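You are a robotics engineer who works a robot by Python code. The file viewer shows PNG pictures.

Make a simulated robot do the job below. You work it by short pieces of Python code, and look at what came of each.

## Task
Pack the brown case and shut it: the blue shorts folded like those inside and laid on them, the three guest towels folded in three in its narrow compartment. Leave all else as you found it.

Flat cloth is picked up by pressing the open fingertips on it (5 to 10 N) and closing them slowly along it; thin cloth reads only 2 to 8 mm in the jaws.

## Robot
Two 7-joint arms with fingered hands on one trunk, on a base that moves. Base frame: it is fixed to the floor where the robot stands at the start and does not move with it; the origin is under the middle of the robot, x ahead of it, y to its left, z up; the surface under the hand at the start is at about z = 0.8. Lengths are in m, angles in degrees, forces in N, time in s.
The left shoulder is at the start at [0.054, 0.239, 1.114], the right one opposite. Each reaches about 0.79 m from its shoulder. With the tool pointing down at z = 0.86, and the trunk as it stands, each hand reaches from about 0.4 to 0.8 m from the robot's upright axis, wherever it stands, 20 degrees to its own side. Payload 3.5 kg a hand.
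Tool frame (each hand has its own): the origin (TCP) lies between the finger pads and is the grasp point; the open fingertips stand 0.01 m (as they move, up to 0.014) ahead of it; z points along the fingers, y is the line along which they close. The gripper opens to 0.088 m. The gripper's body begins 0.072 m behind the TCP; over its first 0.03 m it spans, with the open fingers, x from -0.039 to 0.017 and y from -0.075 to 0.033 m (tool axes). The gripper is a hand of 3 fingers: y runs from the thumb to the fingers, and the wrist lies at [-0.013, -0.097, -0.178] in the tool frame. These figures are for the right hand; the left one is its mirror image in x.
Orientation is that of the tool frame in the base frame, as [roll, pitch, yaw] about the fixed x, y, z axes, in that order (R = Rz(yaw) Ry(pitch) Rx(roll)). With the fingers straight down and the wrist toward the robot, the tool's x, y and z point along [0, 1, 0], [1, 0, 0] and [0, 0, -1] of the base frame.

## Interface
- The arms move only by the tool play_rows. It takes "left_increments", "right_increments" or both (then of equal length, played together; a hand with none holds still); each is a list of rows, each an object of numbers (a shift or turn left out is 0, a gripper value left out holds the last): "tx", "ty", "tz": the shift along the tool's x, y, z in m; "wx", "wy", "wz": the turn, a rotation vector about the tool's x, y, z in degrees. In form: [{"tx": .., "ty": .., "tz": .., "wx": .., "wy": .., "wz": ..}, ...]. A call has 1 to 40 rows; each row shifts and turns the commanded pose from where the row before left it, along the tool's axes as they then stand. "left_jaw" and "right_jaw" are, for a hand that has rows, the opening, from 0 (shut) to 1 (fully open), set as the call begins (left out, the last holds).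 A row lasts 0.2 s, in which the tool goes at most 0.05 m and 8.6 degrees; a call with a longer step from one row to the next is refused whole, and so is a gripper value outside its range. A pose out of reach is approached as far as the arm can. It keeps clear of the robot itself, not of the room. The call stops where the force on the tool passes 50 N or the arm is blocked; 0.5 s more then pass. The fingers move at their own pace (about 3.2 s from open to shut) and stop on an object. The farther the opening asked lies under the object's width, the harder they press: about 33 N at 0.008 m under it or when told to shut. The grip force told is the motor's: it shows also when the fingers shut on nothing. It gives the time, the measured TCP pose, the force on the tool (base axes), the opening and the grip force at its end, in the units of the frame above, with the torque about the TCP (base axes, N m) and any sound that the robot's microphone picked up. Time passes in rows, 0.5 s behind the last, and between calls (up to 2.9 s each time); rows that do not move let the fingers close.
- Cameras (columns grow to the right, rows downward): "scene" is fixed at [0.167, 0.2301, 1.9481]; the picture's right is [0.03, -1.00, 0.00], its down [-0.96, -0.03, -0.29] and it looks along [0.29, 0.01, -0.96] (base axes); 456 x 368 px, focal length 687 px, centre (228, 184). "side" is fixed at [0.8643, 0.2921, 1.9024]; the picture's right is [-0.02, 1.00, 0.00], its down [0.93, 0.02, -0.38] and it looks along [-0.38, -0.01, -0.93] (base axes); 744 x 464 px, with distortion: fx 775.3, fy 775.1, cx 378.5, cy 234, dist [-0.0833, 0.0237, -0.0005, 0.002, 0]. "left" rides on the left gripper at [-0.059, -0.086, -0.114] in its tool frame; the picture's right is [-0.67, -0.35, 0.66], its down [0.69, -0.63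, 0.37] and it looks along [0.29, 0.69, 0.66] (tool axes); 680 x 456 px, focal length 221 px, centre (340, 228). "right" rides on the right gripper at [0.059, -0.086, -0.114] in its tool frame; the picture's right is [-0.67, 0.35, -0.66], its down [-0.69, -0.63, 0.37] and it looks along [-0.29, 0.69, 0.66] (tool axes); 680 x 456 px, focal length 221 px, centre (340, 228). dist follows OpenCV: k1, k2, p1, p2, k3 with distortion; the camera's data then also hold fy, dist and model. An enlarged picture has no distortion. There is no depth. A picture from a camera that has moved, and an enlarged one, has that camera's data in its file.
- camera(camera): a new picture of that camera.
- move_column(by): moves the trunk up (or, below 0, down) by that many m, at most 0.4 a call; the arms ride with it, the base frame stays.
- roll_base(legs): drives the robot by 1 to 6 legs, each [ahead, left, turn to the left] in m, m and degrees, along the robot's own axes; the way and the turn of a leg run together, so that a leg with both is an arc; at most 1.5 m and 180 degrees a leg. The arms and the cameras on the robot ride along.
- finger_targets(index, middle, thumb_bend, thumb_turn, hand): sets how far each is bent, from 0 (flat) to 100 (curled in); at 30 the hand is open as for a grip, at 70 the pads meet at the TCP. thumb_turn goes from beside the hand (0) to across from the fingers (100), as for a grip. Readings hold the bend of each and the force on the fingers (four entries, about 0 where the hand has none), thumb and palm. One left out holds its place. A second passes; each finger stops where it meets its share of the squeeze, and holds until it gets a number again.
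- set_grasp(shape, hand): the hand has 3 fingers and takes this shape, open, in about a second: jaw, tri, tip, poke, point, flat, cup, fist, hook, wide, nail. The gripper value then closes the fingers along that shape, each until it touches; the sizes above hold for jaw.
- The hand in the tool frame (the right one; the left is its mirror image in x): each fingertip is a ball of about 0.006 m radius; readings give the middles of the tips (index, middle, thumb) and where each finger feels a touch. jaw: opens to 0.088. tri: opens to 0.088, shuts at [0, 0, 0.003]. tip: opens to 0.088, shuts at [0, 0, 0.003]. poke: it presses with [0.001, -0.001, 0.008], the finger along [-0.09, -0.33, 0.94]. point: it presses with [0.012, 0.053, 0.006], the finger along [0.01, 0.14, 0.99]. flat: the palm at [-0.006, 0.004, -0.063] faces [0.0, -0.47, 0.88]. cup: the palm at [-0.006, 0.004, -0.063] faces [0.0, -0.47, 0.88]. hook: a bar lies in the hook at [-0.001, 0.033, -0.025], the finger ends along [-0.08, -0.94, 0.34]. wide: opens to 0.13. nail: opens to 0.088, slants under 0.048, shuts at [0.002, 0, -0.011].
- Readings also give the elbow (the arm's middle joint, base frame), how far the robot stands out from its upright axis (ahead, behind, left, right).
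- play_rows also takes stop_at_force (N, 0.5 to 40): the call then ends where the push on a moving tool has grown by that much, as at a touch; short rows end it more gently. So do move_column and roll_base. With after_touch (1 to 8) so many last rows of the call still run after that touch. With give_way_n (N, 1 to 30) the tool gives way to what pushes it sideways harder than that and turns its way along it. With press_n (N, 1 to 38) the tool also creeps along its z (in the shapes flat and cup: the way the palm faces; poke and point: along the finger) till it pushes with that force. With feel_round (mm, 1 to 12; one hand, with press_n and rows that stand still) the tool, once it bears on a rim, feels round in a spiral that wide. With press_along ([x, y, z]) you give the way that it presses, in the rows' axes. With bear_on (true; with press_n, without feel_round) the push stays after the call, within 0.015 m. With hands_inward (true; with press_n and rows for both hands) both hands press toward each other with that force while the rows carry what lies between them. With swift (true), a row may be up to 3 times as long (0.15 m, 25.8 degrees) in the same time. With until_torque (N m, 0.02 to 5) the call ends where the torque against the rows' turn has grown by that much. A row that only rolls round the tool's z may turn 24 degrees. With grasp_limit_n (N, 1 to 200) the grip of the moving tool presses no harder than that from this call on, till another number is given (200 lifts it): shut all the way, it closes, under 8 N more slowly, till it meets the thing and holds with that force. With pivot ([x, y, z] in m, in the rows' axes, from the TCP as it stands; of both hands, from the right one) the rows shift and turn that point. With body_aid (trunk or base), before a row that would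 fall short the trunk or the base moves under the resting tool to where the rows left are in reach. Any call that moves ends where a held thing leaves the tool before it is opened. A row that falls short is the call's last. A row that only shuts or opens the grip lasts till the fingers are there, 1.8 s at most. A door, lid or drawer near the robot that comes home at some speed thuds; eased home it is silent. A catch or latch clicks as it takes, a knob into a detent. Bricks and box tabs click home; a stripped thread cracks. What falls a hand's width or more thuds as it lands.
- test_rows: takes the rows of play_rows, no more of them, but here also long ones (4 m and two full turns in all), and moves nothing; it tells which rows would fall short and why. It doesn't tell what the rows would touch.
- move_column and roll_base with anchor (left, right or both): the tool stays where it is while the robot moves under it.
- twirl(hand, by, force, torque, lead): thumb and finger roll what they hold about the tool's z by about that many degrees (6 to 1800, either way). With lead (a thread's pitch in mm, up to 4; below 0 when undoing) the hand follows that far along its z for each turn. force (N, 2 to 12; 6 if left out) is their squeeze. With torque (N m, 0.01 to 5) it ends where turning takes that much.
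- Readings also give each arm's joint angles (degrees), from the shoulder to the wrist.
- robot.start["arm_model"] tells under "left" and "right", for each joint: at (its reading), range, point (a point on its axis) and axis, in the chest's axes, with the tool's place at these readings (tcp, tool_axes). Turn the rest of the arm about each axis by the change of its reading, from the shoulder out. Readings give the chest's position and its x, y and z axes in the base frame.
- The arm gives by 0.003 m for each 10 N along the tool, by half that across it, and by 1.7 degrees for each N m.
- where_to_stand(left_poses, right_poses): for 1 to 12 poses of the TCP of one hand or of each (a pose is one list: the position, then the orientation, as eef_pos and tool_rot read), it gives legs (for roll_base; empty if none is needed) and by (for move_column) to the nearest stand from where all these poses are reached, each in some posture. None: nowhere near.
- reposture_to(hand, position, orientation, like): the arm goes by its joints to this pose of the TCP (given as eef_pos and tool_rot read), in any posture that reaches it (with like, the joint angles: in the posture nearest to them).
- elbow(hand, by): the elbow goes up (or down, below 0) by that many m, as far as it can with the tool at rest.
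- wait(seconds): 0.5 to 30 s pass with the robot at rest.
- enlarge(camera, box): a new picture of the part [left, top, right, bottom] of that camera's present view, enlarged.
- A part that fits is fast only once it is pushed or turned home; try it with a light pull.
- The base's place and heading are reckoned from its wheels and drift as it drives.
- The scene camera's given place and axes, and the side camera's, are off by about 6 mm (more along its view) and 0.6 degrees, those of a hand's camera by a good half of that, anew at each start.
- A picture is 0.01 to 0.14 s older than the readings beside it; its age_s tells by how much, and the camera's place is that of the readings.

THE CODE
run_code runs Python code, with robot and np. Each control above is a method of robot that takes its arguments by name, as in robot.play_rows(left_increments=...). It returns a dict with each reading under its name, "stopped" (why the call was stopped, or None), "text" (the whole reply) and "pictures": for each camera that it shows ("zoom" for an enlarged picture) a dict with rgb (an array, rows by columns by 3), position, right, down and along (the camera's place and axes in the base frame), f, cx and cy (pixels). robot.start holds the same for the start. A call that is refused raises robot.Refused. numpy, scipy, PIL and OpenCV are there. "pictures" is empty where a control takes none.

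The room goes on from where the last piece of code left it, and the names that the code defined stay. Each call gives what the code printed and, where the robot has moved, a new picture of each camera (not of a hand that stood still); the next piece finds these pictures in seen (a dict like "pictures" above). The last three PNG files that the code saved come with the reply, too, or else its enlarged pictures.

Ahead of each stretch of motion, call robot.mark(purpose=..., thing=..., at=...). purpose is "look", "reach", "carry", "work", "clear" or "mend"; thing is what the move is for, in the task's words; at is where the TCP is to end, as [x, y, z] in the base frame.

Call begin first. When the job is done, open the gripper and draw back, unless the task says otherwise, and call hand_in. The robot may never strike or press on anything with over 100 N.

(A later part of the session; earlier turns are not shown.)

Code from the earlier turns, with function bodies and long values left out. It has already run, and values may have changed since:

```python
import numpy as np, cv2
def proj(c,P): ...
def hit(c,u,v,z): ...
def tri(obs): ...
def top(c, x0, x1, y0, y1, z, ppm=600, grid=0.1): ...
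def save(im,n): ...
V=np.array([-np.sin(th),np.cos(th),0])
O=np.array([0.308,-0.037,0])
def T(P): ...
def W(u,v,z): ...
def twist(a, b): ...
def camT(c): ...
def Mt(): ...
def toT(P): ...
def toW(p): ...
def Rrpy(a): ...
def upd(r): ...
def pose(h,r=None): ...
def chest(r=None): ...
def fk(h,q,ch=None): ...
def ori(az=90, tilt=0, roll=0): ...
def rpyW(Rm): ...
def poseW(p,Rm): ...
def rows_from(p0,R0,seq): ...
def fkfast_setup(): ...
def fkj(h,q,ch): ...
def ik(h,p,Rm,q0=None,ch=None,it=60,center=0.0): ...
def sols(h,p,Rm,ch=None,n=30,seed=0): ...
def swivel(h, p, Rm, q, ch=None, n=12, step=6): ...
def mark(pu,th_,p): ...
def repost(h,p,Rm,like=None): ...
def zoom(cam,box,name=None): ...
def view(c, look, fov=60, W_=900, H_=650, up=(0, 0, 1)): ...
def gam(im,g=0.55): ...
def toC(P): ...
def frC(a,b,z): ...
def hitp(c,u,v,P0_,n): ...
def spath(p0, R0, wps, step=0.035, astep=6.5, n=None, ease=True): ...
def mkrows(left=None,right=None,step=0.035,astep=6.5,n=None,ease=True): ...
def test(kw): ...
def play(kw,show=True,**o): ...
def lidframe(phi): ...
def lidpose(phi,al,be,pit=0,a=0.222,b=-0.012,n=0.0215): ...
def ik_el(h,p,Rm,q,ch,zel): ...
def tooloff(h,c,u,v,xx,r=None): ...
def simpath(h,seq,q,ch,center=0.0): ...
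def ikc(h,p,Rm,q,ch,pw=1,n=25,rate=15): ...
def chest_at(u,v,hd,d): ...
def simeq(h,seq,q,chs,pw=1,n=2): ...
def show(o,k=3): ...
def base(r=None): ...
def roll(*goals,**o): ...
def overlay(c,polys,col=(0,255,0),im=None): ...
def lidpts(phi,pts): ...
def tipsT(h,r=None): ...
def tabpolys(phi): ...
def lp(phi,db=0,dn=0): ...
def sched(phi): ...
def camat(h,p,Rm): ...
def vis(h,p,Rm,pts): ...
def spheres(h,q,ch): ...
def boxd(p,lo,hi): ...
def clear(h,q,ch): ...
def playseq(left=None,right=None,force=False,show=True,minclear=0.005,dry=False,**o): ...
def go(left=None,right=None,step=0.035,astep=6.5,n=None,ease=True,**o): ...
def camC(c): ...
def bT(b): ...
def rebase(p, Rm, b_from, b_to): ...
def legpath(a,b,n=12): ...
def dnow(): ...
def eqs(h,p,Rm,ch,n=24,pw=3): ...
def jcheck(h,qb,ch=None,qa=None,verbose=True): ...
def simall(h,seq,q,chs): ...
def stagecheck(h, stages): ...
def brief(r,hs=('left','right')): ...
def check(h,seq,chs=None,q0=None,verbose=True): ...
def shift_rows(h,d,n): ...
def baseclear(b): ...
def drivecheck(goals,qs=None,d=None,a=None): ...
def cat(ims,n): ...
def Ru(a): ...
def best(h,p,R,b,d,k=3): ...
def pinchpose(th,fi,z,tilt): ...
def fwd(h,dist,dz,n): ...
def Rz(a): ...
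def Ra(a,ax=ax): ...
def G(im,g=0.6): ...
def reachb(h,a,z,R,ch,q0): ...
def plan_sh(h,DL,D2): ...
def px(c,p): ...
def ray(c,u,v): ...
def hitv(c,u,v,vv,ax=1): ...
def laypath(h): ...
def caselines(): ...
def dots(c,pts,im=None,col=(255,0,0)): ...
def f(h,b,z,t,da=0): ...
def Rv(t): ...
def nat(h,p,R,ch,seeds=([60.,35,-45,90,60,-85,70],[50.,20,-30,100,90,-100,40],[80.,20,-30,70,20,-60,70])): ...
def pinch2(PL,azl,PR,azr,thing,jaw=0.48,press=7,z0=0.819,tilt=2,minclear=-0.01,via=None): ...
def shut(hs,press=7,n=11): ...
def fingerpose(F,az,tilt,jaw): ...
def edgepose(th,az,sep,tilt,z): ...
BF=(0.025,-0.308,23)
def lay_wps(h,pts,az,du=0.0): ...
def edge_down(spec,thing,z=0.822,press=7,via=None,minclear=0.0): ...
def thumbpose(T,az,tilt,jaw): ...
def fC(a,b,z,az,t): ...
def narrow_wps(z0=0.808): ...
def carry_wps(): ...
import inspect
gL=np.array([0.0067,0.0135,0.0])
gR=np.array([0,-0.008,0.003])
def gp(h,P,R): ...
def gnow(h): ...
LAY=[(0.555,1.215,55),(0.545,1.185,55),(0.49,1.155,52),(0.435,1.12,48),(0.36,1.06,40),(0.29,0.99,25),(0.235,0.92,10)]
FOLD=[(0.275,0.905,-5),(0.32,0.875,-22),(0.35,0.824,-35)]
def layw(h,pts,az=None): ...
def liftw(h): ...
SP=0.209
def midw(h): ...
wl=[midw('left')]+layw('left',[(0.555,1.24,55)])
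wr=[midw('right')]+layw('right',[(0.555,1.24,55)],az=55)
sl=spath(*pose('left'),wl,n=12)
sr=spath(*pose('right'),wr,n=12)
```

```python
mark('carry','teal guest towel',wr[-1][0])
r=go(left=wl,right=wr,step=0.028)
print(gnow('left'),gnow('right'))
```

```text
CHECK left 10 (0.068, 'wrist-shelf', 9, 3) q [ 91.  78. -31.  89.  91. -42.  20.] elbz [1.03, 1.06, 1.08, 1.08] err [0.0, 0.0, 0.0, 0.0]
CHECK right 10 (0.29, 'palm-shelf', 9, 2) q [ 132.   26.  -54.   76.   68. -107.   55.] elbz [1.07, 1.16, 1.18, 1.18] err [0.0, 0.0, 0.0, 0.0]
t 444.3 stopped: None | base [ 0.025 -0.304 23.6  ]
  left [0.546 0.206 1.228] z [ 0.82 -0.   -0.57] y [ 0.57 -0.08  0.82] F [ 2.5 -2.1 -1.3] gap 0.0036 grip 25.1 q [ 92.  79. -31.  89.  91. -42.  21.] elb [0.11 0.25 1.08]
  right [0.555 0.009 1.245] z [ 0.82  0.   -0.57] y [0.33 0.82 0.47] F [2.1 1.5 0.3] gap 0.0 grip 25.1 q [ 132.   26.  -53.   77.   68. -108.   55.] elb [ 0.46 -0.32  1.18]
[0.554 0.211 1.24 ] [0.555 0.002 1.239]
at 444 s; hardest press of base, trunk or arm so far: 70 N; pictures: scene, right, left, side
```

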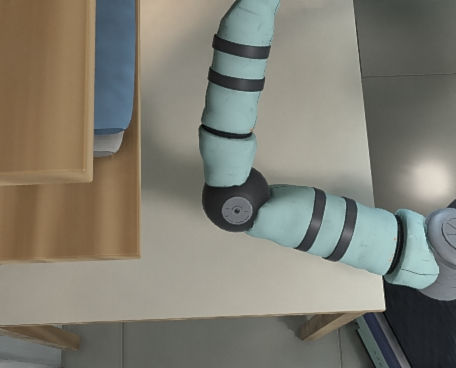

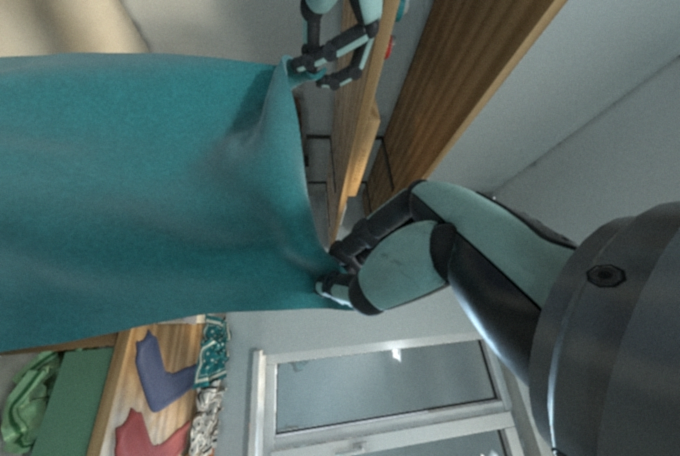

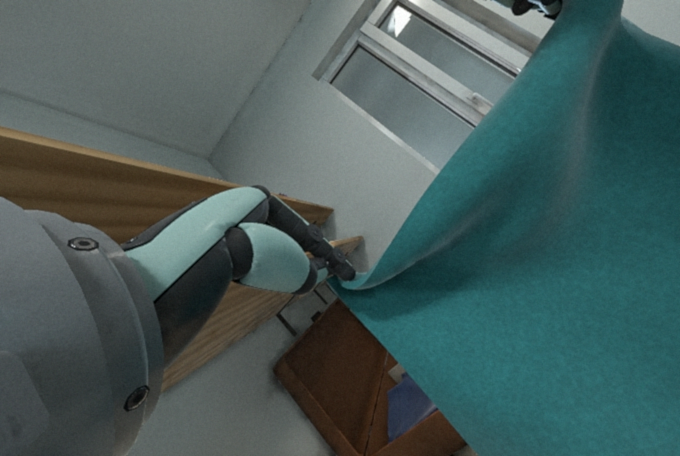

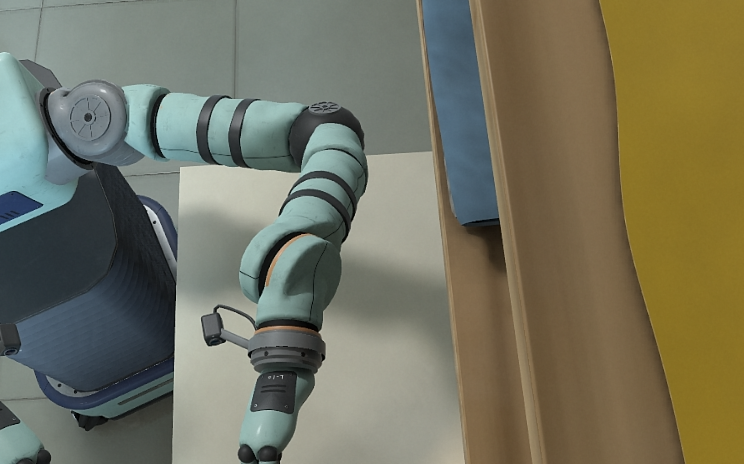

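```python
cr=camT(seen['right']);cl=camT(seen['left'])
def hitu(c,x,y,u):
    o,d=ray(c,x,y) if isinstance(ray(c,x,y),tuple) else (c['position'],ray(c,x,y))
    return o+d*(u-o[0])/d[0]
for U in (0.555,0.57,0.585):
    print(U)
    print(' far edge ',[np.round(hitu(cr,x,y,U)[1:],3).tolist() for x,y in [(270,65),(200,58),(100,53),(2,57)]])
    print(' near edge',[np.round(hitu(cr,x,y,U)[1:],3).tolist() for x,y in [(345,309),(230,312),(100,335),(2,351)]])
    print(' L far edge',[np.round(hitu(cl,x,y,U)[1:],3).tolist() for x,y in [(355,310),(400,367),(440,415),(472,453)]])
    print(' L near edge',[np.round(hitu(cl,x,y,U)[1:],3).tolist() for x,y in [(625,20),(650,35),(678,48)]])
```

```text
0.555
 far edge  [[0.233, 1.197], [0.239, 1.127], [0.238, 1.037], [0.223, 0.963]]
 near edge [[-0.018, 1.25], [-0.013, 1.181], [-0.019, 1.114], [-0.022, 1.071]]
 L far edge [[0.226, 1.205], [0.232, 1.158], [0.234, 1.121], [0.236, 1.095]]
 L near edge [[0.009, 1.213], [0.01, 1.199], [0.01, 1.186]]
0.57
 far edge  [[0.26, 1.193], [0.266, 1.116], [0.265, 1.017], [0.249, 0.936]]
 near edge [[-0.017, 1.253], [-0.012, 1.176], [-0.018, 1.103], [-0.021, 1.055]]
 L far edge [[0.234, 1.204], [0.239, 1.152], [0.242, 1.112], [0.244, 1.082]]
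 L near edge [[-0.005, 1.212], [-0.004, 1.197], [-0.004, 1.182]]
0.585
 far edge  [[0.286, 1.19], [0.293, 1.106], [0.292, 0.997], [0.274, 0.909]]
 near edge [[-0.016, 1.255], [-0.01, 1.171], [-0.017, 1.091], [-0.021, 1.039]]
 L far edge [[0.241, 1.203], [0.247, 1.146], [0.25, 1.102], [0.252, 1.07]]
 L near edge [[-0.019, 1.211], [-0.018, 1.195], [-0.019, 1.179]]
at 444 s; hardest press of base, trunk or arm so far: 70 N; pictures: none, as the robot has not moved
```

```python
VC=0.095
LAY=[(0.555,1.215,55),(0.545,1.19,55),(0.49,1.16,52),(0.435,1.125,48),(0.36,1.065,40),(0.29,0.995,25),(0.24,0.93,10)]
wl=layw('left',LAY);wr=layw('right',LAY,az=55)
mark('work','teal guest towel',wr[-1][0])
r=go(left=wl,right=wr,step=0.025)
print(gnow('left'),gnow('right'))
```

```text
Traceback (most recent call last):
  File "code228", line 4, in <module>
    mark('work','teal guest towel',wr[-1][0])
    ~~~~^^^^^^^^^^^^^^^^^^^^^^^^^^^^^^^^^^^^^
  File "code15", line 2, in mark
    def mark(pu,th_,p): robot.mark(purpose=pu,thing=th_,at=[float(x) for x in toW(p)])
                                                                              ~~~^^^
  File "code9", line 8, in toW
    def toW(p): return Mt().T@np.asarray(p,float)+O
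                       ~~^^
  File "code9", line 6, in Mt
    def Mt(): return np.stack([U,V,[0,0,1.]])
                     ~~~~~~~~^^^^^^^^^^^^^^^^
ValueError: all input arrays must have the same shape
at 444 s; hardest press of base, trunk or arm so far: 70 N; pictures: none, as the robot has not moved
```

```python
print(V,O)
U=np.array([V[1],-V[0],0.0])
print(U,gnow('left'),gnow('right'))
assert np.allclose(gnow('left'),[0.554,0.211,1.24],atol=0.002)
mark('work','teal guest towel',wr[-1][0])
r=go(left=wl,right=wr,step=0.025)
print(gnow('left'),gnow('right'))
```

```text
[-0.078  0.997  0.   ] [ 0.308 -0.037  0.   ]
[0.997 0.078 0.   ] [0.554 0.211 1.24 ] [0.555 0.002 1.239]
CHECK left 22 (0.081, 'wrist-shelf', 0, 3) q [103. 144. -90. 138. 132. -43. -11.] elbz [0.94, 1.11, 1.14, 1.12] err [0.0, 0.0, 0.0, 0.0]
CHECK right 22 (0.148, 'palm-table', 21, 0) q [ 139.   10.  -77.  110.  105. -106.  133.] elbz [0.87, 1.18, 1.1, 1.17] err [0.042, 0.0, 0.0, 0.0]
Traceback (most recent call last):
  File "code229", line 6, in <module>
    r=go(left=wl,right=wr,step=0.025)
  File "code46", line 30, in go
    return playseq(**seqs,**o)
  File "code46", line 19, in playseq
    if not force and not dry: raise RuntimeError(t)
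                              ^^^^^^^^^^^^^^^^^^^^^
RuntimeError: right hand would fall short: row 19 (row 19: the arm would meet the robot's body; short by 0.016 m and 3.0 degrees; another posture of the arm reaches the last pose; with body_aid the robot looks for a place from which the rows are in reach)
left fingertips at the last pose, as now bent (base frame): [[0.512, 0.168, 0.926], [0.542, 0.181, 0.93], [0.525, 0.177, 0.932]]
right fingertips at the last pose, as now bent (base frame): [[0.547, -0.019, 0.93], [0.56, -0.026, 0.931], [0.546, -0.032, 0.93]]
at 445 s; hardest press of base, trunk or arm so far: 70 N; pictures: scene, side
```

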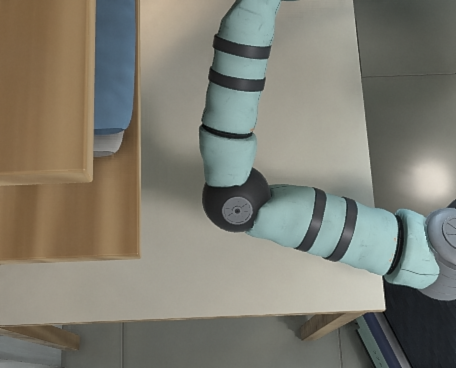

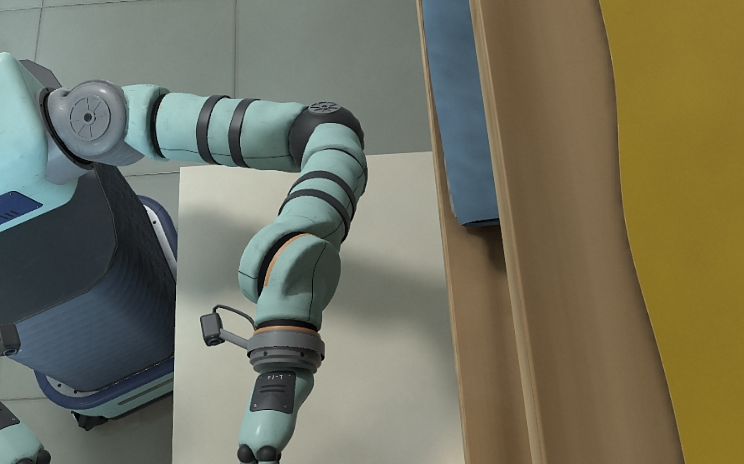

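```python
def layaz(h,pts,azs):
    vv=VC+(SP/2 if h=='left' else -SP/2)
    return [gp(h,(u,vv,z),Rv(t)@ori(a,0)) for (u,z,t),a in zip(pts,azs)]
FOLD=[(0.28,0.91,-5),(0.335,0.88,-20),(0.39,0.826,-32)]
for azs in ([55,55,55,58,62,65,65,60,50,40],[55,55,52,50,48,48,48,45,35,25],[55,55,55,60,68,72,72,65,50,40]):
    wr=layaz('right',LAY+FOLD,azs);wl=layw('left',LAY+FOLD)
    sr=spath(*pose('right'),wr,0.03);sl=spath(*pose('left'),wl,n=len(sr))
    t=robot.test_rows(left_increments=rows_from(*pose('left'),sl),right_increments=rows_from(*pose('right'),sr))['text']
    print(azs,len(sr),t[:330]);print()
```

```text
[55, 55, 55, 58, 62, 65, 65, 60, 50, 40] 27 every row is in reach
left fingertips at the last pose, as now bent (base frame): [[0.664, 0.181, 0.838], [0.689, 0.193, 0.82], [0.678, 0.19, 0.833]]
right fingertips at the last pose, as now bent (base frame): [[0.7, -0.008, 0.826], [0.708, -0.019, 0.819], [0.696, -0.02, 0.829]]

[55, 55, 52, 50, 48, 48, 48, 45, 35, 25] 27 right hand would fall short: row 15, 16 (row 15: the arm would meet the robot's body; short by 0.037 m and 6.0 degrees; another posture of the arm reaches the last pose; with body_aid the robot looks for a place from which the rows are in reach)
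left fingertips at the last pose, as now bent (base frame): [[0.664, 0.181, 0.838], 

[55, 55, 55, 60, 68, 72, 72, 65, 50, 40] 28 right hand would fall short: row 16 (row 16: the arm would meet the robot's body; short by 0.006 m and 1.0 degrees; another posture of the arm reaches the last pose; with body_aid the robot looks for a place from which the rows are in reach)
left fingertips at the last pose, as now bent (base frame): [[0.665, 0.181, 0.838], [0.6
at 446 s; hardest press of base, trunk or arm so far: 70 N; pictures: scene, side
```

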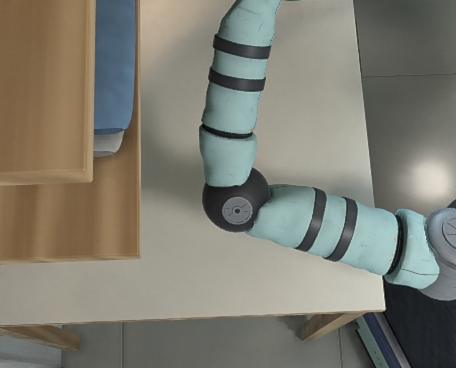

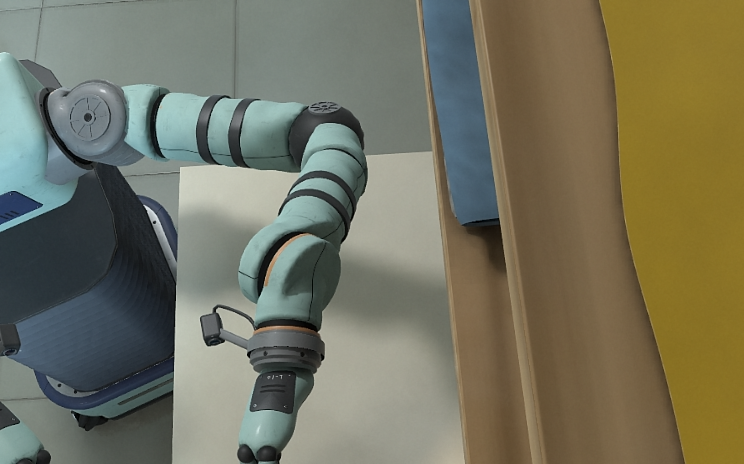

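```python
wr=layaz('right',LAY,[55,55,55,58,62,65,65]);wl=layw('left',LAY)
mark('work','teal guest towel',wr[-1][0])
r=go(left=wl,right=wr,step=0.025)
print(gnow('left'),gnow('right'))
```

```text
CHECK left 22 (0.081, 'wrist-shelf', 0, 3) q [103. 144. -90. 138. 132. -43. -11.] elbz [0.94, 1.11, 1.14, 1.12] err [0.0, 0.0, 0.0, 0.0]
CHECK right 22 (0.173, 'palm-table', 21, 3) q [ 133.   11.  -74.  111.  100. -104.  122.] elbz [0.87, 1.16, 1.08, 1.15] err [0.036, 0.0, 0.0, 0.0]
t 451.1 stopped: None | base [ 0.025 -0.304 23.6  ]
  left [0.226 0.194 0.927] z [ 0.17  0.   -0.98] y [ 0.98 -0.09  0.17] F [ 1.5 -1.2 -0.2] gap 0.0036 grip 24.9 q [ 95. 144. -84. 138. 136. -38. -16.] elb [-0.17  0.14  1.14]
  right [ 0.243 -0.001  0.933] z [ 0.18  0.   -0.98] y [0.42 0.9  0.08] F [0.8 1.9 1.9] gap 0.0 grip 24.2 q [ 121.    6.  -65.  111.  101. -123.  126.] elb [ 0.43 -0.24  1.09]
[0.239 0.199 0.929] [ 0.24  -0.008  0.93 ]
at 451 s; hardest press of base, trunk or arm so far: 70 N; pictures: scene, right, left, side
```

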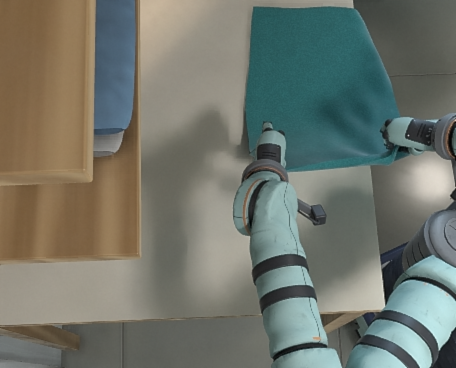

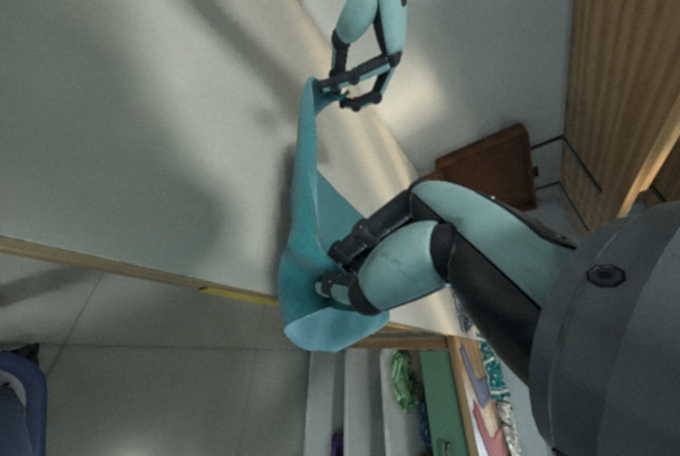

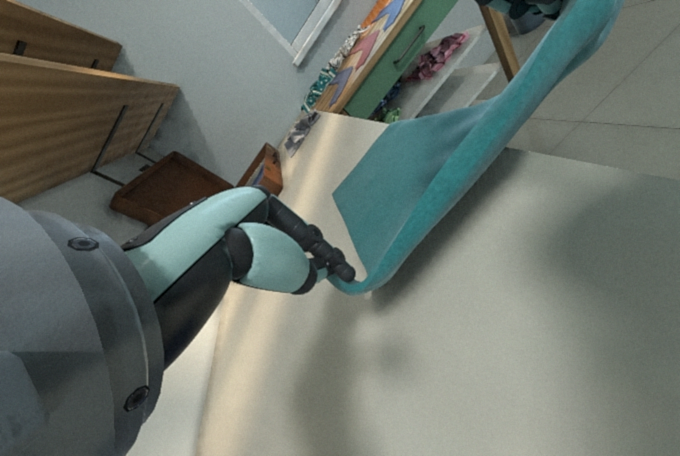

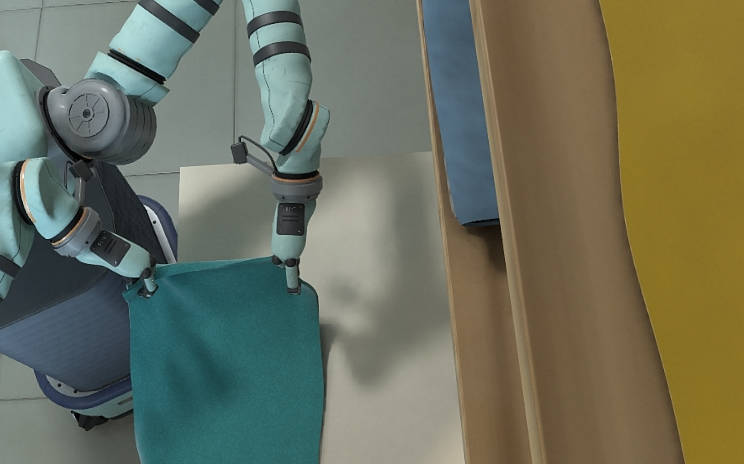

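```python
cs=camT(seen['scene']);cd=camT(seen['side'])
a=top(cs,0.15,0.62,-0.1,0.32,0.803,1300,0.05);b=top(cd,0.15,0.62,-0.1,0.32,0.803,1300,0.05)
cat([a,b],'both.png')
print(hit(cs,253,7,0.803),hit(cs,354,8,0.803),hit(cs,246,110,0.803))
```

```text
[0.576 0.197 0.803] [0.565 0.007 0.803] [0.366 0.222 0.803]
at 451 s; hardest press of base, trunk or arm so far: 70 N; pictures: both.png
```

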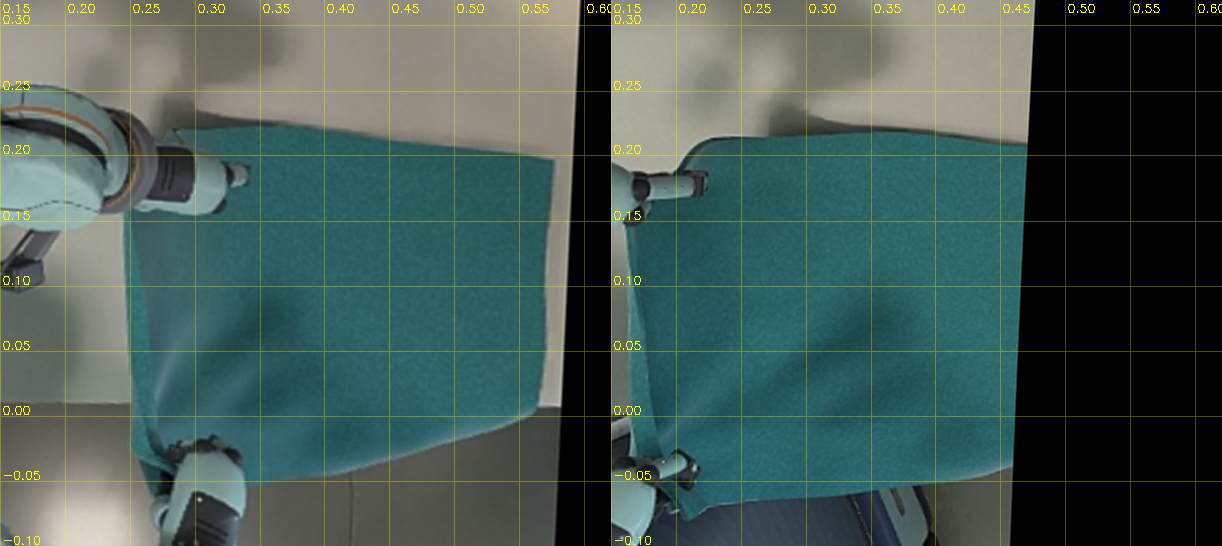

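```python
def lay2(h,pts,azs,vcs,sk):
    # sk: how much nearer to the towel's free end the right grip is kept (du,dz) per point
    out=[]
    for (u,z,t),a,vc,(du,dz) in zip(pts,azs,vcs,sk):
        s=0.5 if h=='right' else -0.5
        out.append(gp(h,(u+s*du,vc-s*SP2,z+s*dz),Rv(t)@ori(a if h=='right' else -5,0)))
    return out
SP2=0.2085
UP=[(0.30,1.005,25),(0.40,1.10,42),(0.49,1.175,52),(0.545,1.228,55)]
azu=[65,60,55,55];vcu=[0.097,0.102,0.109,0.113];sku=[(0,0),(0,-0.005),(0,-0.012),(0,-0.016)]
wl=lay2('left',UP,azu,vcu,sku);wr=lay2('right',UP,azu,vcu,sku)
mark('mend','teal guest towel',wr[-1][0])
r=go(left=wl,right=wr,step=0.03)
print(gnow('left'),gnow('right'))
```

```text
CHECK left 17 (0.065, 'wrist-shelf', 16, 0) q [104.  88. -54.  91.  98. -28.  17.] elbz [1.03, 1.07, 1.11, 1.12] err [0.0, 0.0, 0.0, 0.0]
CHECK right 17 (0.185, 'palm-table', 0, 3) q [ 134.   27.  -62.   79.   71. -105.   61.] elbz [1.04, 1.16, 1.17, 1.19] err [0.0, 0.0, 0.0, 0.0]
t 455.2 stopped: None | base [ 0.025 -0.304 23.6  ]
  left [0.537 0.212 1.224] z [ 0.82  0.   -0.58] y [ 0.57 -0.08  0.81] F [ 1.8 -2.8 -1.1] gap 0.0036 grip 25.0 q [102.  87. -48.  91.  96. -32.  19.] elb [0.08 0.25 1.11]
  right [0.546 0.016 1.225] z [ 0.82 -0.   -0.58] y [0.33 0.82 0.46] F [1.6 2.  1.2] gap 0.0 grip 25.1 q [ 131.   24.  -53.   79.   67. -110.   58.] elb [ 0.46 -0.32  1.17]
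[0.545 0.218 1.236] [0.546 0.01  1.22 ]
at 455 s; hardest press of base, trunk or arm so far: 70 N; pictures: scene, right, left, side
```

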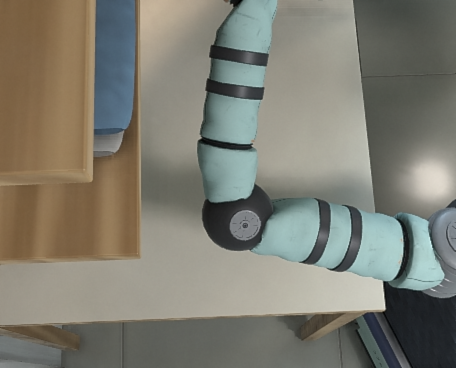

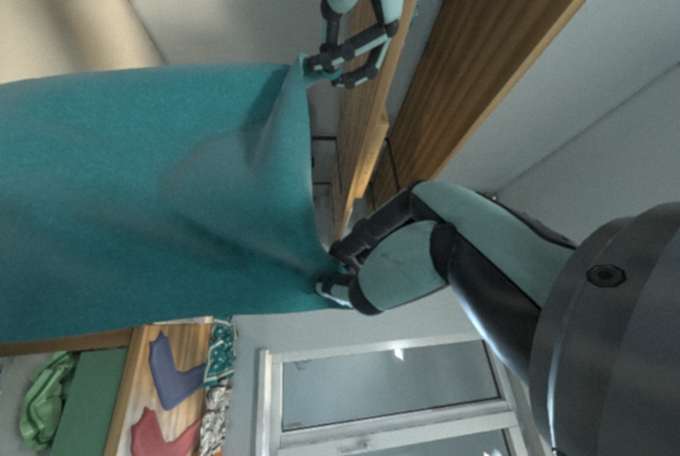

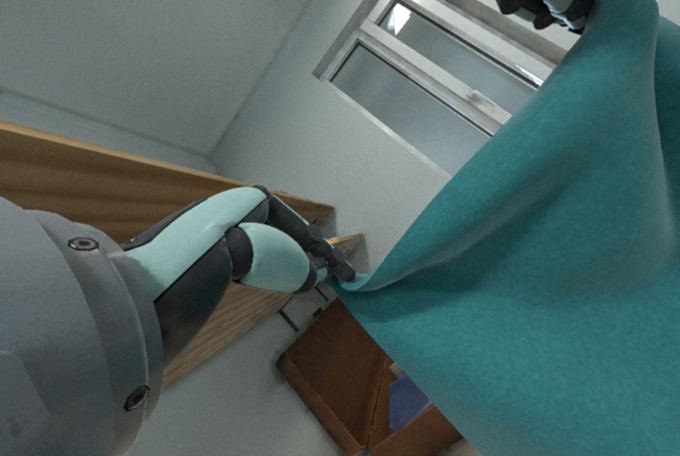

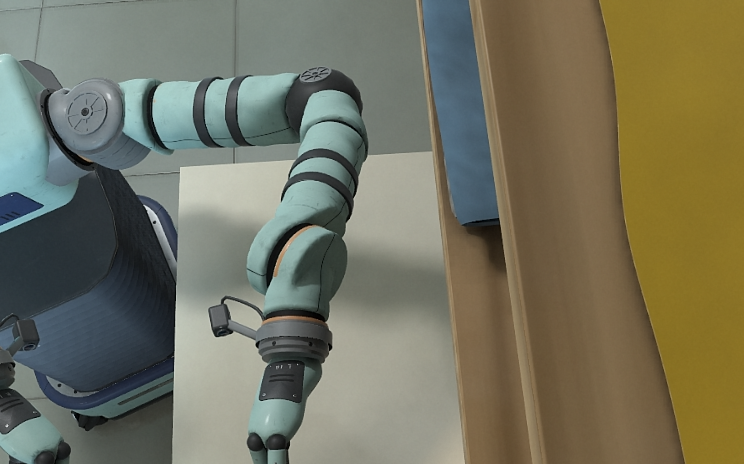

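```python
cr2=camT(seen['right']);cl2=camT(seen['left'])
def edge3d(cA,ptsA,cB,polyB):
    # for each pixel in A find the depth at which it lands on the polyline in B
    polyB=np.array(polyB,float);out=[]
    for x,y in ptsA:
        d=ray(cA,x,y);o=np.array(cA['position']);ts=np.arange(0.05,0.8,0.001);P=o+ts[:,None]*d
        uv,Z=proj(cB,P);best=np.full(len(ts),1e9)
        for a,b in zip(polyB[:-1],polyB[1:]):
            t=np.clip(((uv-a)@(b-a))/((b-a)@(b-a)),0,1);best=np.minimum(best,np.linalg.norm(uv-a-t[:,None]*(b-a),axis=1))
        best[Z<0.01]=1e9;i=best.argmin();out.append((np.round(P[i],3).tolist(),round(float(best[i]),1)))
    return out
print('before',edge3d(cr,[(270,65),(200,58),(100,53),(50,54),(2,57)],cl,[(330,283),(355,310),(400,367),(440,415),(472,453),(560,560),(680,700)]))
print('now',edge3d(cr2,[(270,64),(200,65),(100,72),(50,77),(2,85)],cl2,[(330,283),(360,325),(400,375),(440,417),(475,455),(560,550),(680,685)]))
for uu in (0.545,0.56):
    print(' near edge',[np.round(hitu(cr2,x,y,uu)[1:],3).tolist() for x,y in [(345,309),(230,314),(100,331),(2,343)]])
a=zoom('right',[0,30,340,370]);save(G(a['rgb'],0.7),'a.png')
```

```text
before [([0.55, 0.225, 1.198], 0.0), ([0.551, 0.232, 1.129], 0.2), ([0.558, 0.243, 1.033], 0.2), ([0.565, 0.249, 0.981], 0.1), ([0.575, 0.257, 0.927], 0.1)]
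now [([0.546, 0.24, 1.177], 0.3), ([0.555, 0.247, 1.103], 0.4), ([0.576, 0.262, 0.988], 0.2), ([0.59, 0.272, 0.924], 0.1), ([0.611, 0.285, 0.849], 0.1)]
 near edge [[-0.01, 1.231], [-0.007, 1.162], [-0.009, 1.094], [-0.011, 1.05]]
 near edge [[-0.009, 1.233], [-0.005, 1.157], [-0.008, 1.083], [-0.01, 1.033]]
at 458 s; hardest press of base, trunk or arm so far: 70 N; pictures: a.png
```

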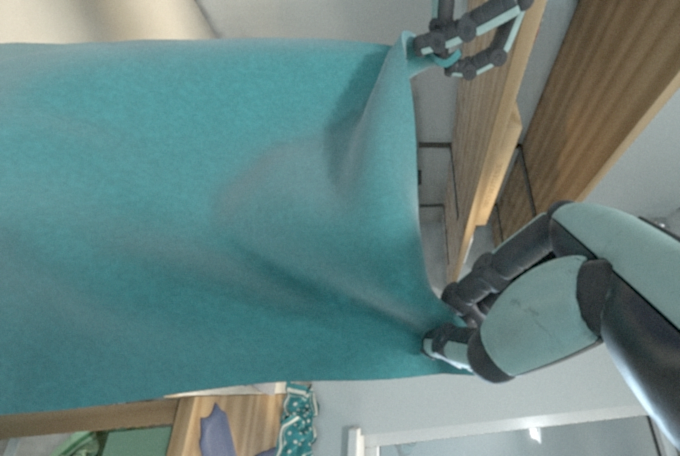

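```python
P1=[(0.54,1.195,55),(0.485,1.162,52),(0.43,1.125,48),(0.36,1.065,40)]
az1=[55,55,57,61];vc1=[0.113]*4;sk1=[(0,-0.016),(0.003,-0.014),(0.005,-0.013),(0.008,-0.011)]
wl=lay2('left',P1,az1,vc1,sk1);wr=lay2('right',P1,az1,vc1,sk1)
mark('work','teal guest towel',wr[-1][0])
r=go(left=wl,right=wr,step=0.022)
print(gnow('left'),gnow('right'))
```

```text
CHECK left 14 (0.076, 'wrist-shelf', 0, 3) q [109. 131. -82. 127. 136. -19. -20.] elbz [0.94, 1.1, 1.12, 1.11] err [0.0, 0.0, 0.0, 0.0]
CHECK right 14 (0.183, 'elbow-table', 13, 0) q [ 137.   17.  -68.  102.   99. -127.  105.] elbz [0.94, 1.21, 1.13, 1.18] err [0.009, 0.0, 0.0, 0.0]
t 461.2 stopped: None | base [ 0.025 -0.304 23.6  ]
  left [0.346 0.212 1.06 ] z [ 0.64 -0.   -0.76] y [ 0.76 -0.08  0.64] F [ 1.1 -2.5  0. ] gap 0.0036 grip 24.7 q [102. 131. -77. 128. 141. -16. -24.] elb [-0.13  0.19  1.13]
  right [0.366 0.015 1.063] z [ 0.64  0.01 -0.77] y [0.37 0.87 0.32] F [4.  4.3 1.9] gap 0.0 grip 24.9 q [ 129.   14.  -61.  103.   98. -139.  108.] elb [ 0.43 -0.27  1.14]
[0.357 0.217 1.069] [0.365 0.008 1.058]
at 461 s; hardest press of base, trunk or arm so far: 70 N; pictures: scene, right, left, side
```

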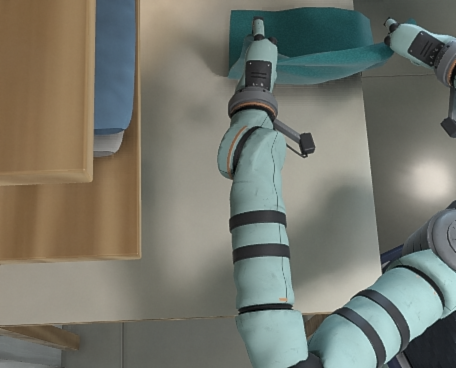

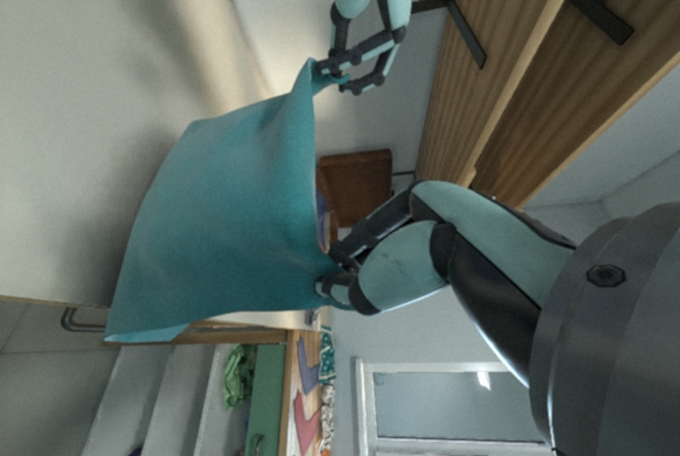

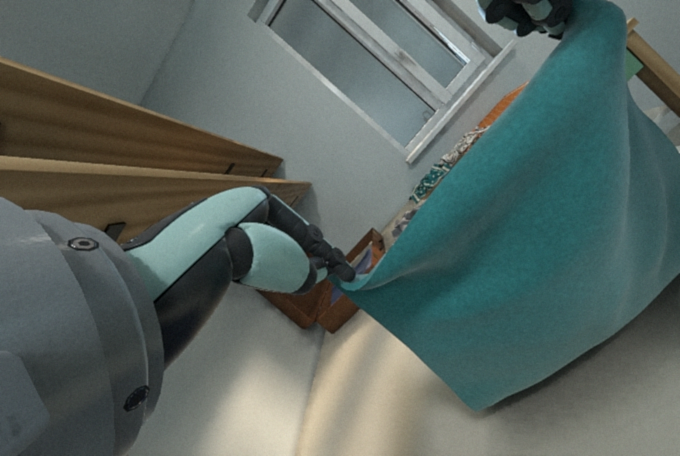

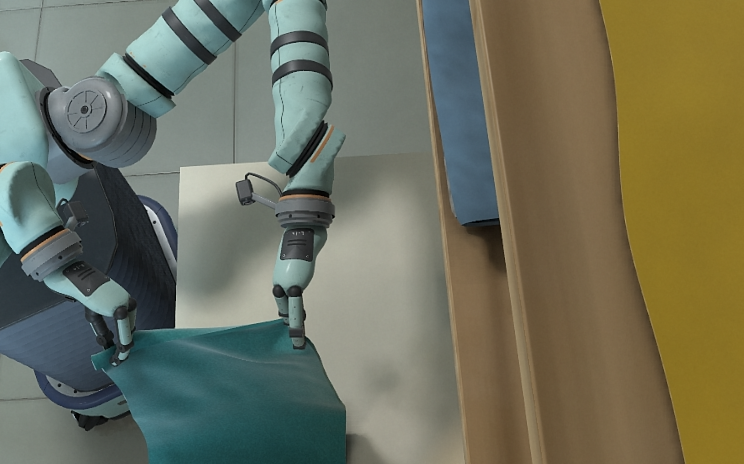

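```python
cs=camT(seen['scene'])
z=zoom('scene',[200,0,410,110],'a.png')
print(hit(cs,231,10,0.803),hit(cs,229,65,0.803),hit(cs,300,7,0.803),hit(cs,354,11,0.803))
```

```text
[0.571 0.239 0.803] [0.457 0.248 0.803] [0.572 0.109 0.803] [0.558 0.007 0.803]
at 462 s; hardest press of base, trunk or arm so far: 70 N; pictures: a.png
```

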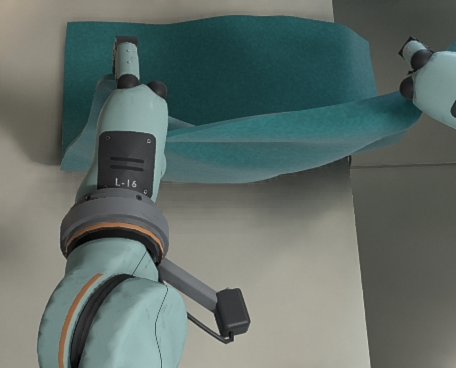

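```python
P2=[(0.295,0.995,25),(0.25,0.935,10),(0.285,0.91,-5),(0.335,0.882,-20),(0.378,0.845,-30)]
az2=[65,65,60,50,42];vc2=[0.115,0.117,0.117,0.116,0.115];sk2=[(0.008,-0.01),(0.005,-0.012),(-0.005,-0.012),(-0.018,-0.006),(-0.024,0)]
wl=lay2('left',P2,az2,vc2,sk2);wr=lay2('right',P2,az2,vc2,sk2)
mark('work','teal guest towel',wr[-1][0])
r=go(left=wl,right=wr,step=0.022)
print(gnow('left'),gnow('right'))
```

```text
CHECK left 18 (0.089, 'palm-table', 17, 0) q [ 90.  83. -69.  96. 128. -96.  34.] elbz [1.02, 1.05, 1.04, 1.06] err [0.0, 0.0, 0.0, 0.0]
CHECK right 18 (0.076, 'palm-table', 17, 0) q [102.  22. -69.  93. 102. -87. 106.] elbz [1.0, 1.02, 0.93, 1.01] err [0.0, 0.0, 0.0, 0.0]
t 466.0 stopped: None | base [ 0.025 -0.304 23.7  ]
  left [0.378 0.215 0.853] z [-0.5   0.01 -0.87] y [ 0.86 -0.08 -0.5 ] F [ 0.5 -2.4 -0.3] gap 0.0036 grip 24.5 q [  83.   82.  -59.   96.  127. -101.   38.] elb [0.09 0.26 1.05]
  right [0.374 0.015 0.845] z [-0.5  -0.   -0.87] y [ 0.64  0.67 -0.37] F [-1.   0.5  0.4] gap 0.0 grip 25.1 q [  93.   18.  -57.   94.   99. -101.  108.] elb [ 0.49 -0.33  0.96]
[0.39  0.221 0.846] [0.367 0.01  0.845]
at 466 s; hardest press of base, trunk or arm so far: 70 N; pictures: scene, right, left, side
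```

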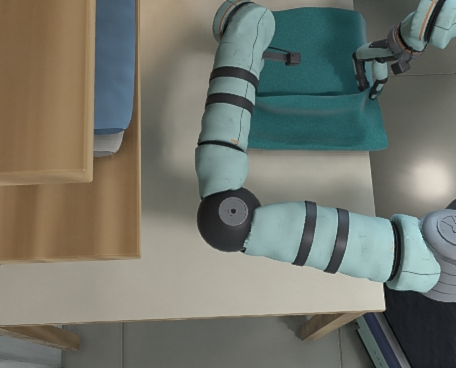

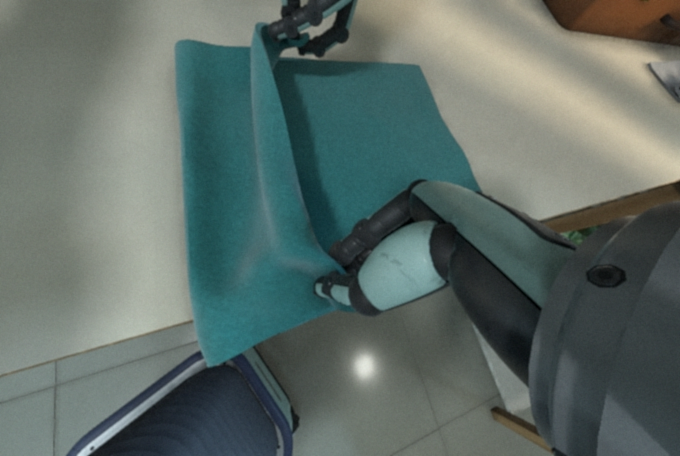

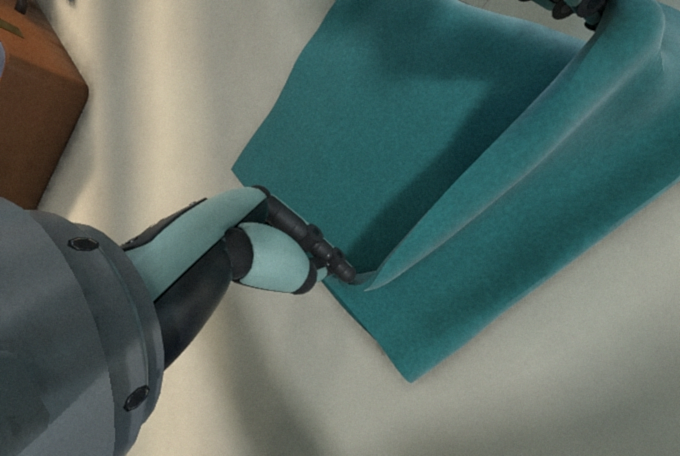

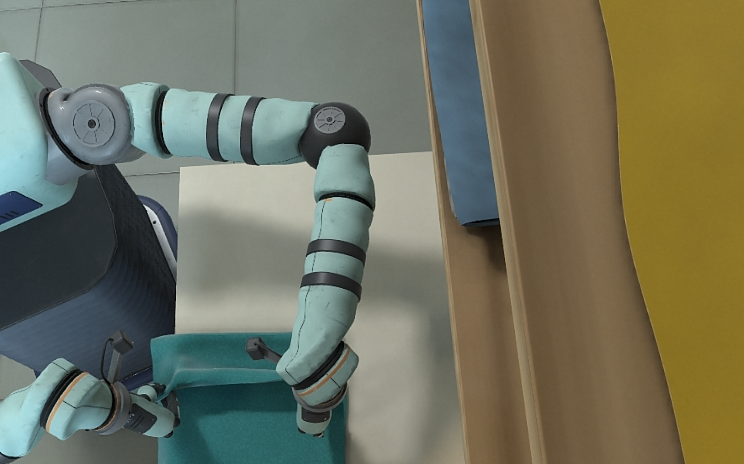

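```python
cs=camT(seen['scene']);cd=camT(seen['side']);cr=camT(seen['right']);cl=camT(seen['left'])
a=top(cs,0.2,0.62,-0.1,0.32,0.808,1100,0.05);b=top(cd,0.2,0.62,-0.1,0.32,0.808,1100,0.05);c=top(cr,0.2,0.62,-0.1,0.32,0.808,1100,0.05)
cat([a,b,c],'both.png')
print('crease far',tri([(cr,178,42),(cl,411,381)]),'B far',tri([(cr,420,66),(cl,232,170)]))
```

```text
crease far (array([0.293, 0.247, 0.83 ]), array([0.001, 0.001])) B far (array([0.565, 0.253, 0.807]), array([0.003, 0.003]))
at 466 s; hardest press of base, trunk or arm so far: 70 N; pictures: both.png
```

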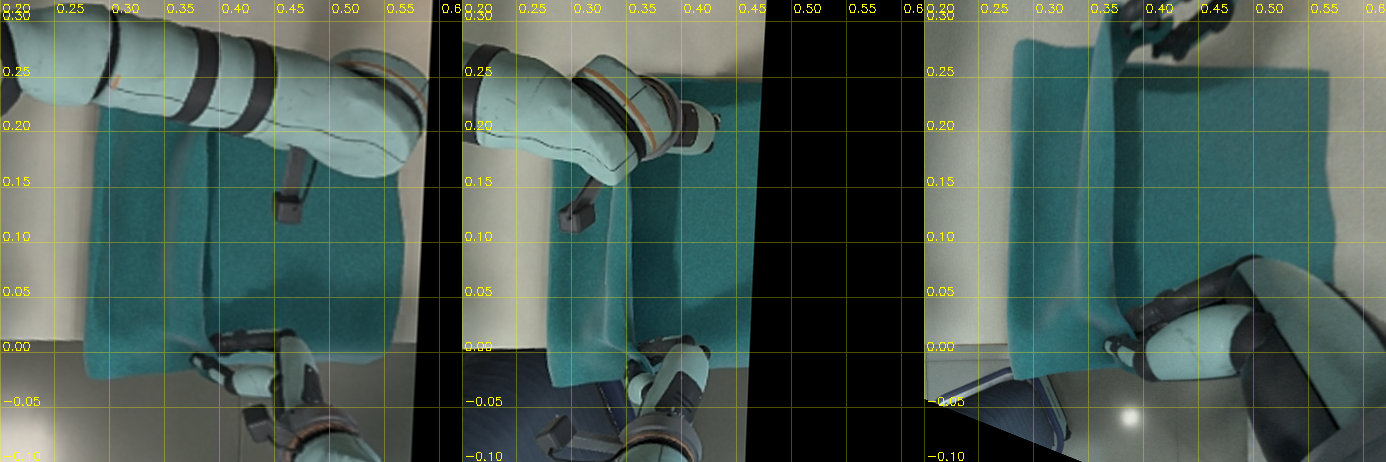

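```python
wl=[gp('left',(0.402,0.220,0.826),Rv(-36)@ori(-5,0))];wr=[gp('right',(0.379,0.010,0.826),Rv(-36)@ori(34,0))]
mark('work','teal guest towel',wr[-1][0])
r=go(left=wl,right=wr,step=0.012)
mark('clear','teal guest towel',wr[-1][0]+[0.03,0,0.07])
r=play({h+'_increments':[dict(tx=0.0)]*4 for h in('left','right')},left_jaw=0.32,right_jaw=0.32)
pl,Rl=pose('left');pr,Rr=pose('right')
r=go(left=[(pl+[0.022,0,0.012],Rl),(pl+[0.03,0,0.07],Rv(-22)@ori(-4,0))],right=[(pr+[0.022,0,0.012],Rr),(pr+[0.03,0.0,0.07],Rv(-22)@ori(30,0))],step=0.018)
```

```text
CHECK left 3 (0.068, 'palm-table', 2, 0) q [  85.   76.  -63.   88.  129. -106.   38.] elbz [1.01, 1.04, 1.04, 1.04] err [0.0, 0.0, 0.0, 0.0]
CHECK right 3 (0.054, 'palm-table', 2, 3) q [ 94.  19. -61.  88. 103. -98. 110.] elbz [0.99, 1.0, 0.95, 0.96] err [0.0, 0.0, 0.0, 0.0]
t 467.4 stopped: None | base [ 0.025 -0.304 23.7  ]
  left [0.39  0.215 0.835] z [-0.59 -0.   -0.81] y [ 0.81 -0.09 -0.58] F [ 0.4 -2.6  1.2] gap 0.0036 grip 24.9 q [  86.   76.  -63.   89.  129. -107.   39.] elb [0.13 0.25 1.04]
  right [0.386 0.015 0.825] z [-0.59  0.   -0.81] y [ 0.67  0.56 -0.49] F [-2.1  0.5  0.1] gap 0.0 grip 25.0 q [  92.   18.  -58.   89.  102. -101.  112.] elb [ 0.49 -0.33  0.96]
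t 470.0 stopped: None | base [ 0.025 -0.304 23.7  ]
  left [0.391 0.214 0.835] z [-0.59 -0.   -0.81] y [ 0.81 -0.09 -0.58] F [0.8 0.2 1.3] gap 0.0288 grip 0.0 q [  86.   76.  -63.   89.  129. -107.   39.] elb [0.13 0.25 1.04]
  right [0.386 0.013 0.825] z [-0.59  0.   -0.81] y [ 0.67  0.56 -0.49] F [-2.5 -0.9  1. ] gap 0.0292 grip 0.1 q [  92.   18.  -58.   89.  102. -101.  112.] elb [ 0.49 -0.33  0.96]
CHECK left 6 (0.073, 'palm-table', 0, 3) q [  89.   79.  -57.   91.  127. -100.   37.] elbz [1.03, 1.06, 1.06, 1.06] err [0.0, 0.0, 0.0, 0.0]
CHECK right 6 (0.058, 'palm-table', 0, 3) q [ 109.   22.  -65.   89.  108. -104.  119.] elbz [1.07, 1.08, 1.03, 1.05] err [0.0, 0.0, 0.0, 0.0]
t 471.6 stopped: None | base [ 0.025 -0.304 23.6  ]
  left [0.422 0.213 0.905] z [-0.38  0.   -0.93] y [ 0.92 -0.07 -0.38] F [ 0.7  0.8 -0.6] gap 0.0288 grip 0.1 q [  89.   79.  -56.   91.  127. -102.   38.] elb [0.11 0.25 1.06]
  right [0.416 0.014 0.894] z [-0.37  0.01 -0.93] y [ 0.81  0.5  -0.32] F [-0.1 -0.6 -0.7] gap 0.0294 grip 0.1 q [ 106.   20.  -60.   90.  106. -111.  122.] elb [ 0.49 -0.32  1.03]
at 472 s; hardest press of base, trunk or arm so far: 70 N; pictures: scene, right, left, side
```

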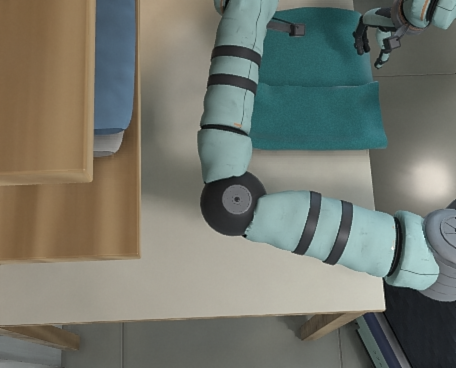

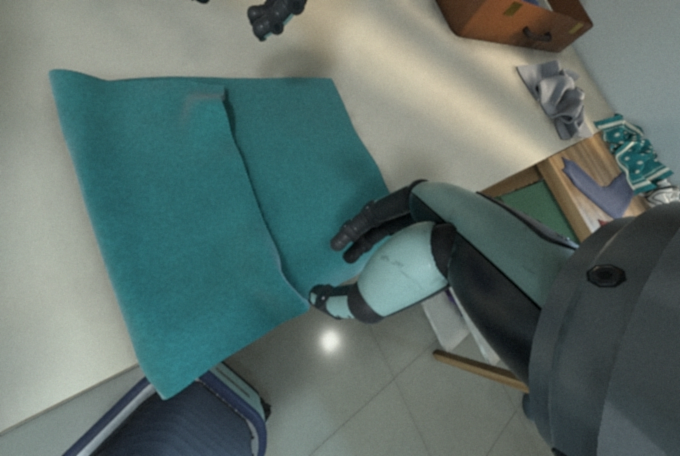

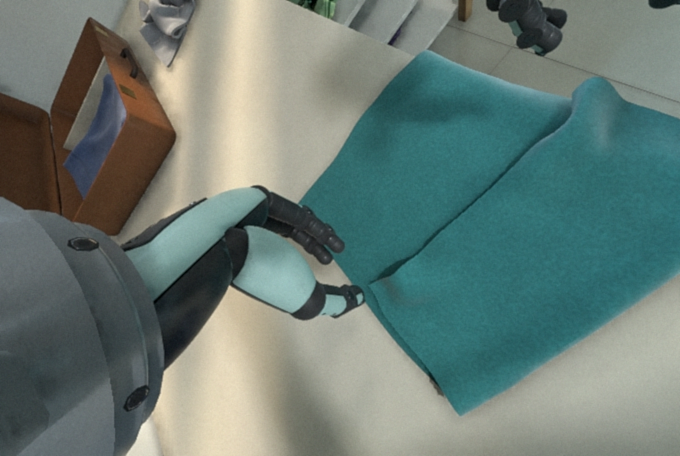

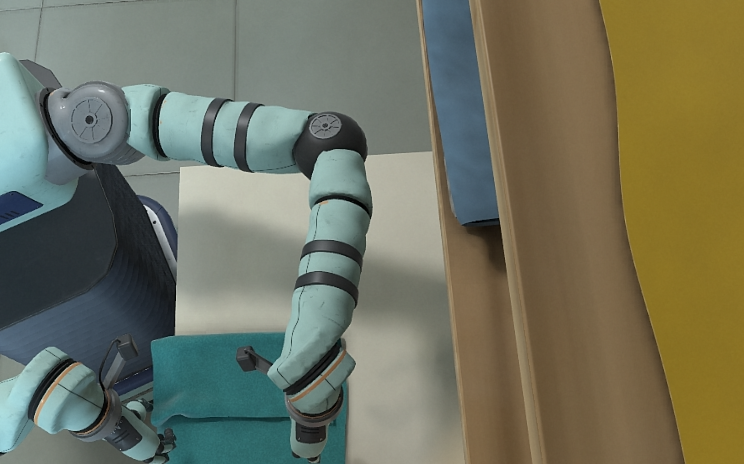

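```python
cs=camT(seen['scene']);cd=camT(seen['side']);cr=camT(seen['right']);cl=camT(seen['left'])
a=top(cs,0.2,0.62,-0.1,0.32,0.81,1100,0.05);b=top(cd,0.2,0.62,-0.1,0.32,0.81,1100,0.05);c=top(cr,0.2,0.62,-0.1,0.32,0.81,1100,0.05)
cat([a,b,c],'both.png')
print('crease far',tri([(cr,51,71),(cl,461,414)]),'flap far',tri([(cr,225,88),(cl,369,285)]),'B far',tri([(cr,332,79),(cl,301,204)]))
print('crease near',tri([(cr,165,398),(cd,152,341),(cs,388,148)]))
```

```text
crease far (array([0.292, 0.248, 0.828]), array([0.002, 0.002])) flap far (array([0.418, 0.241, 0.813]), array([0., 0.])) B far (array([0.547, 0.235, 0.826]), array([0.002, 0.002]))
crease near (array([ 0.283, -0.028,  0.8  ]), array([0.003, 0.004, 0.002]))
at 472 s; hardest press of base, trunk or arm so far: 70 N; pictures: both.png
```

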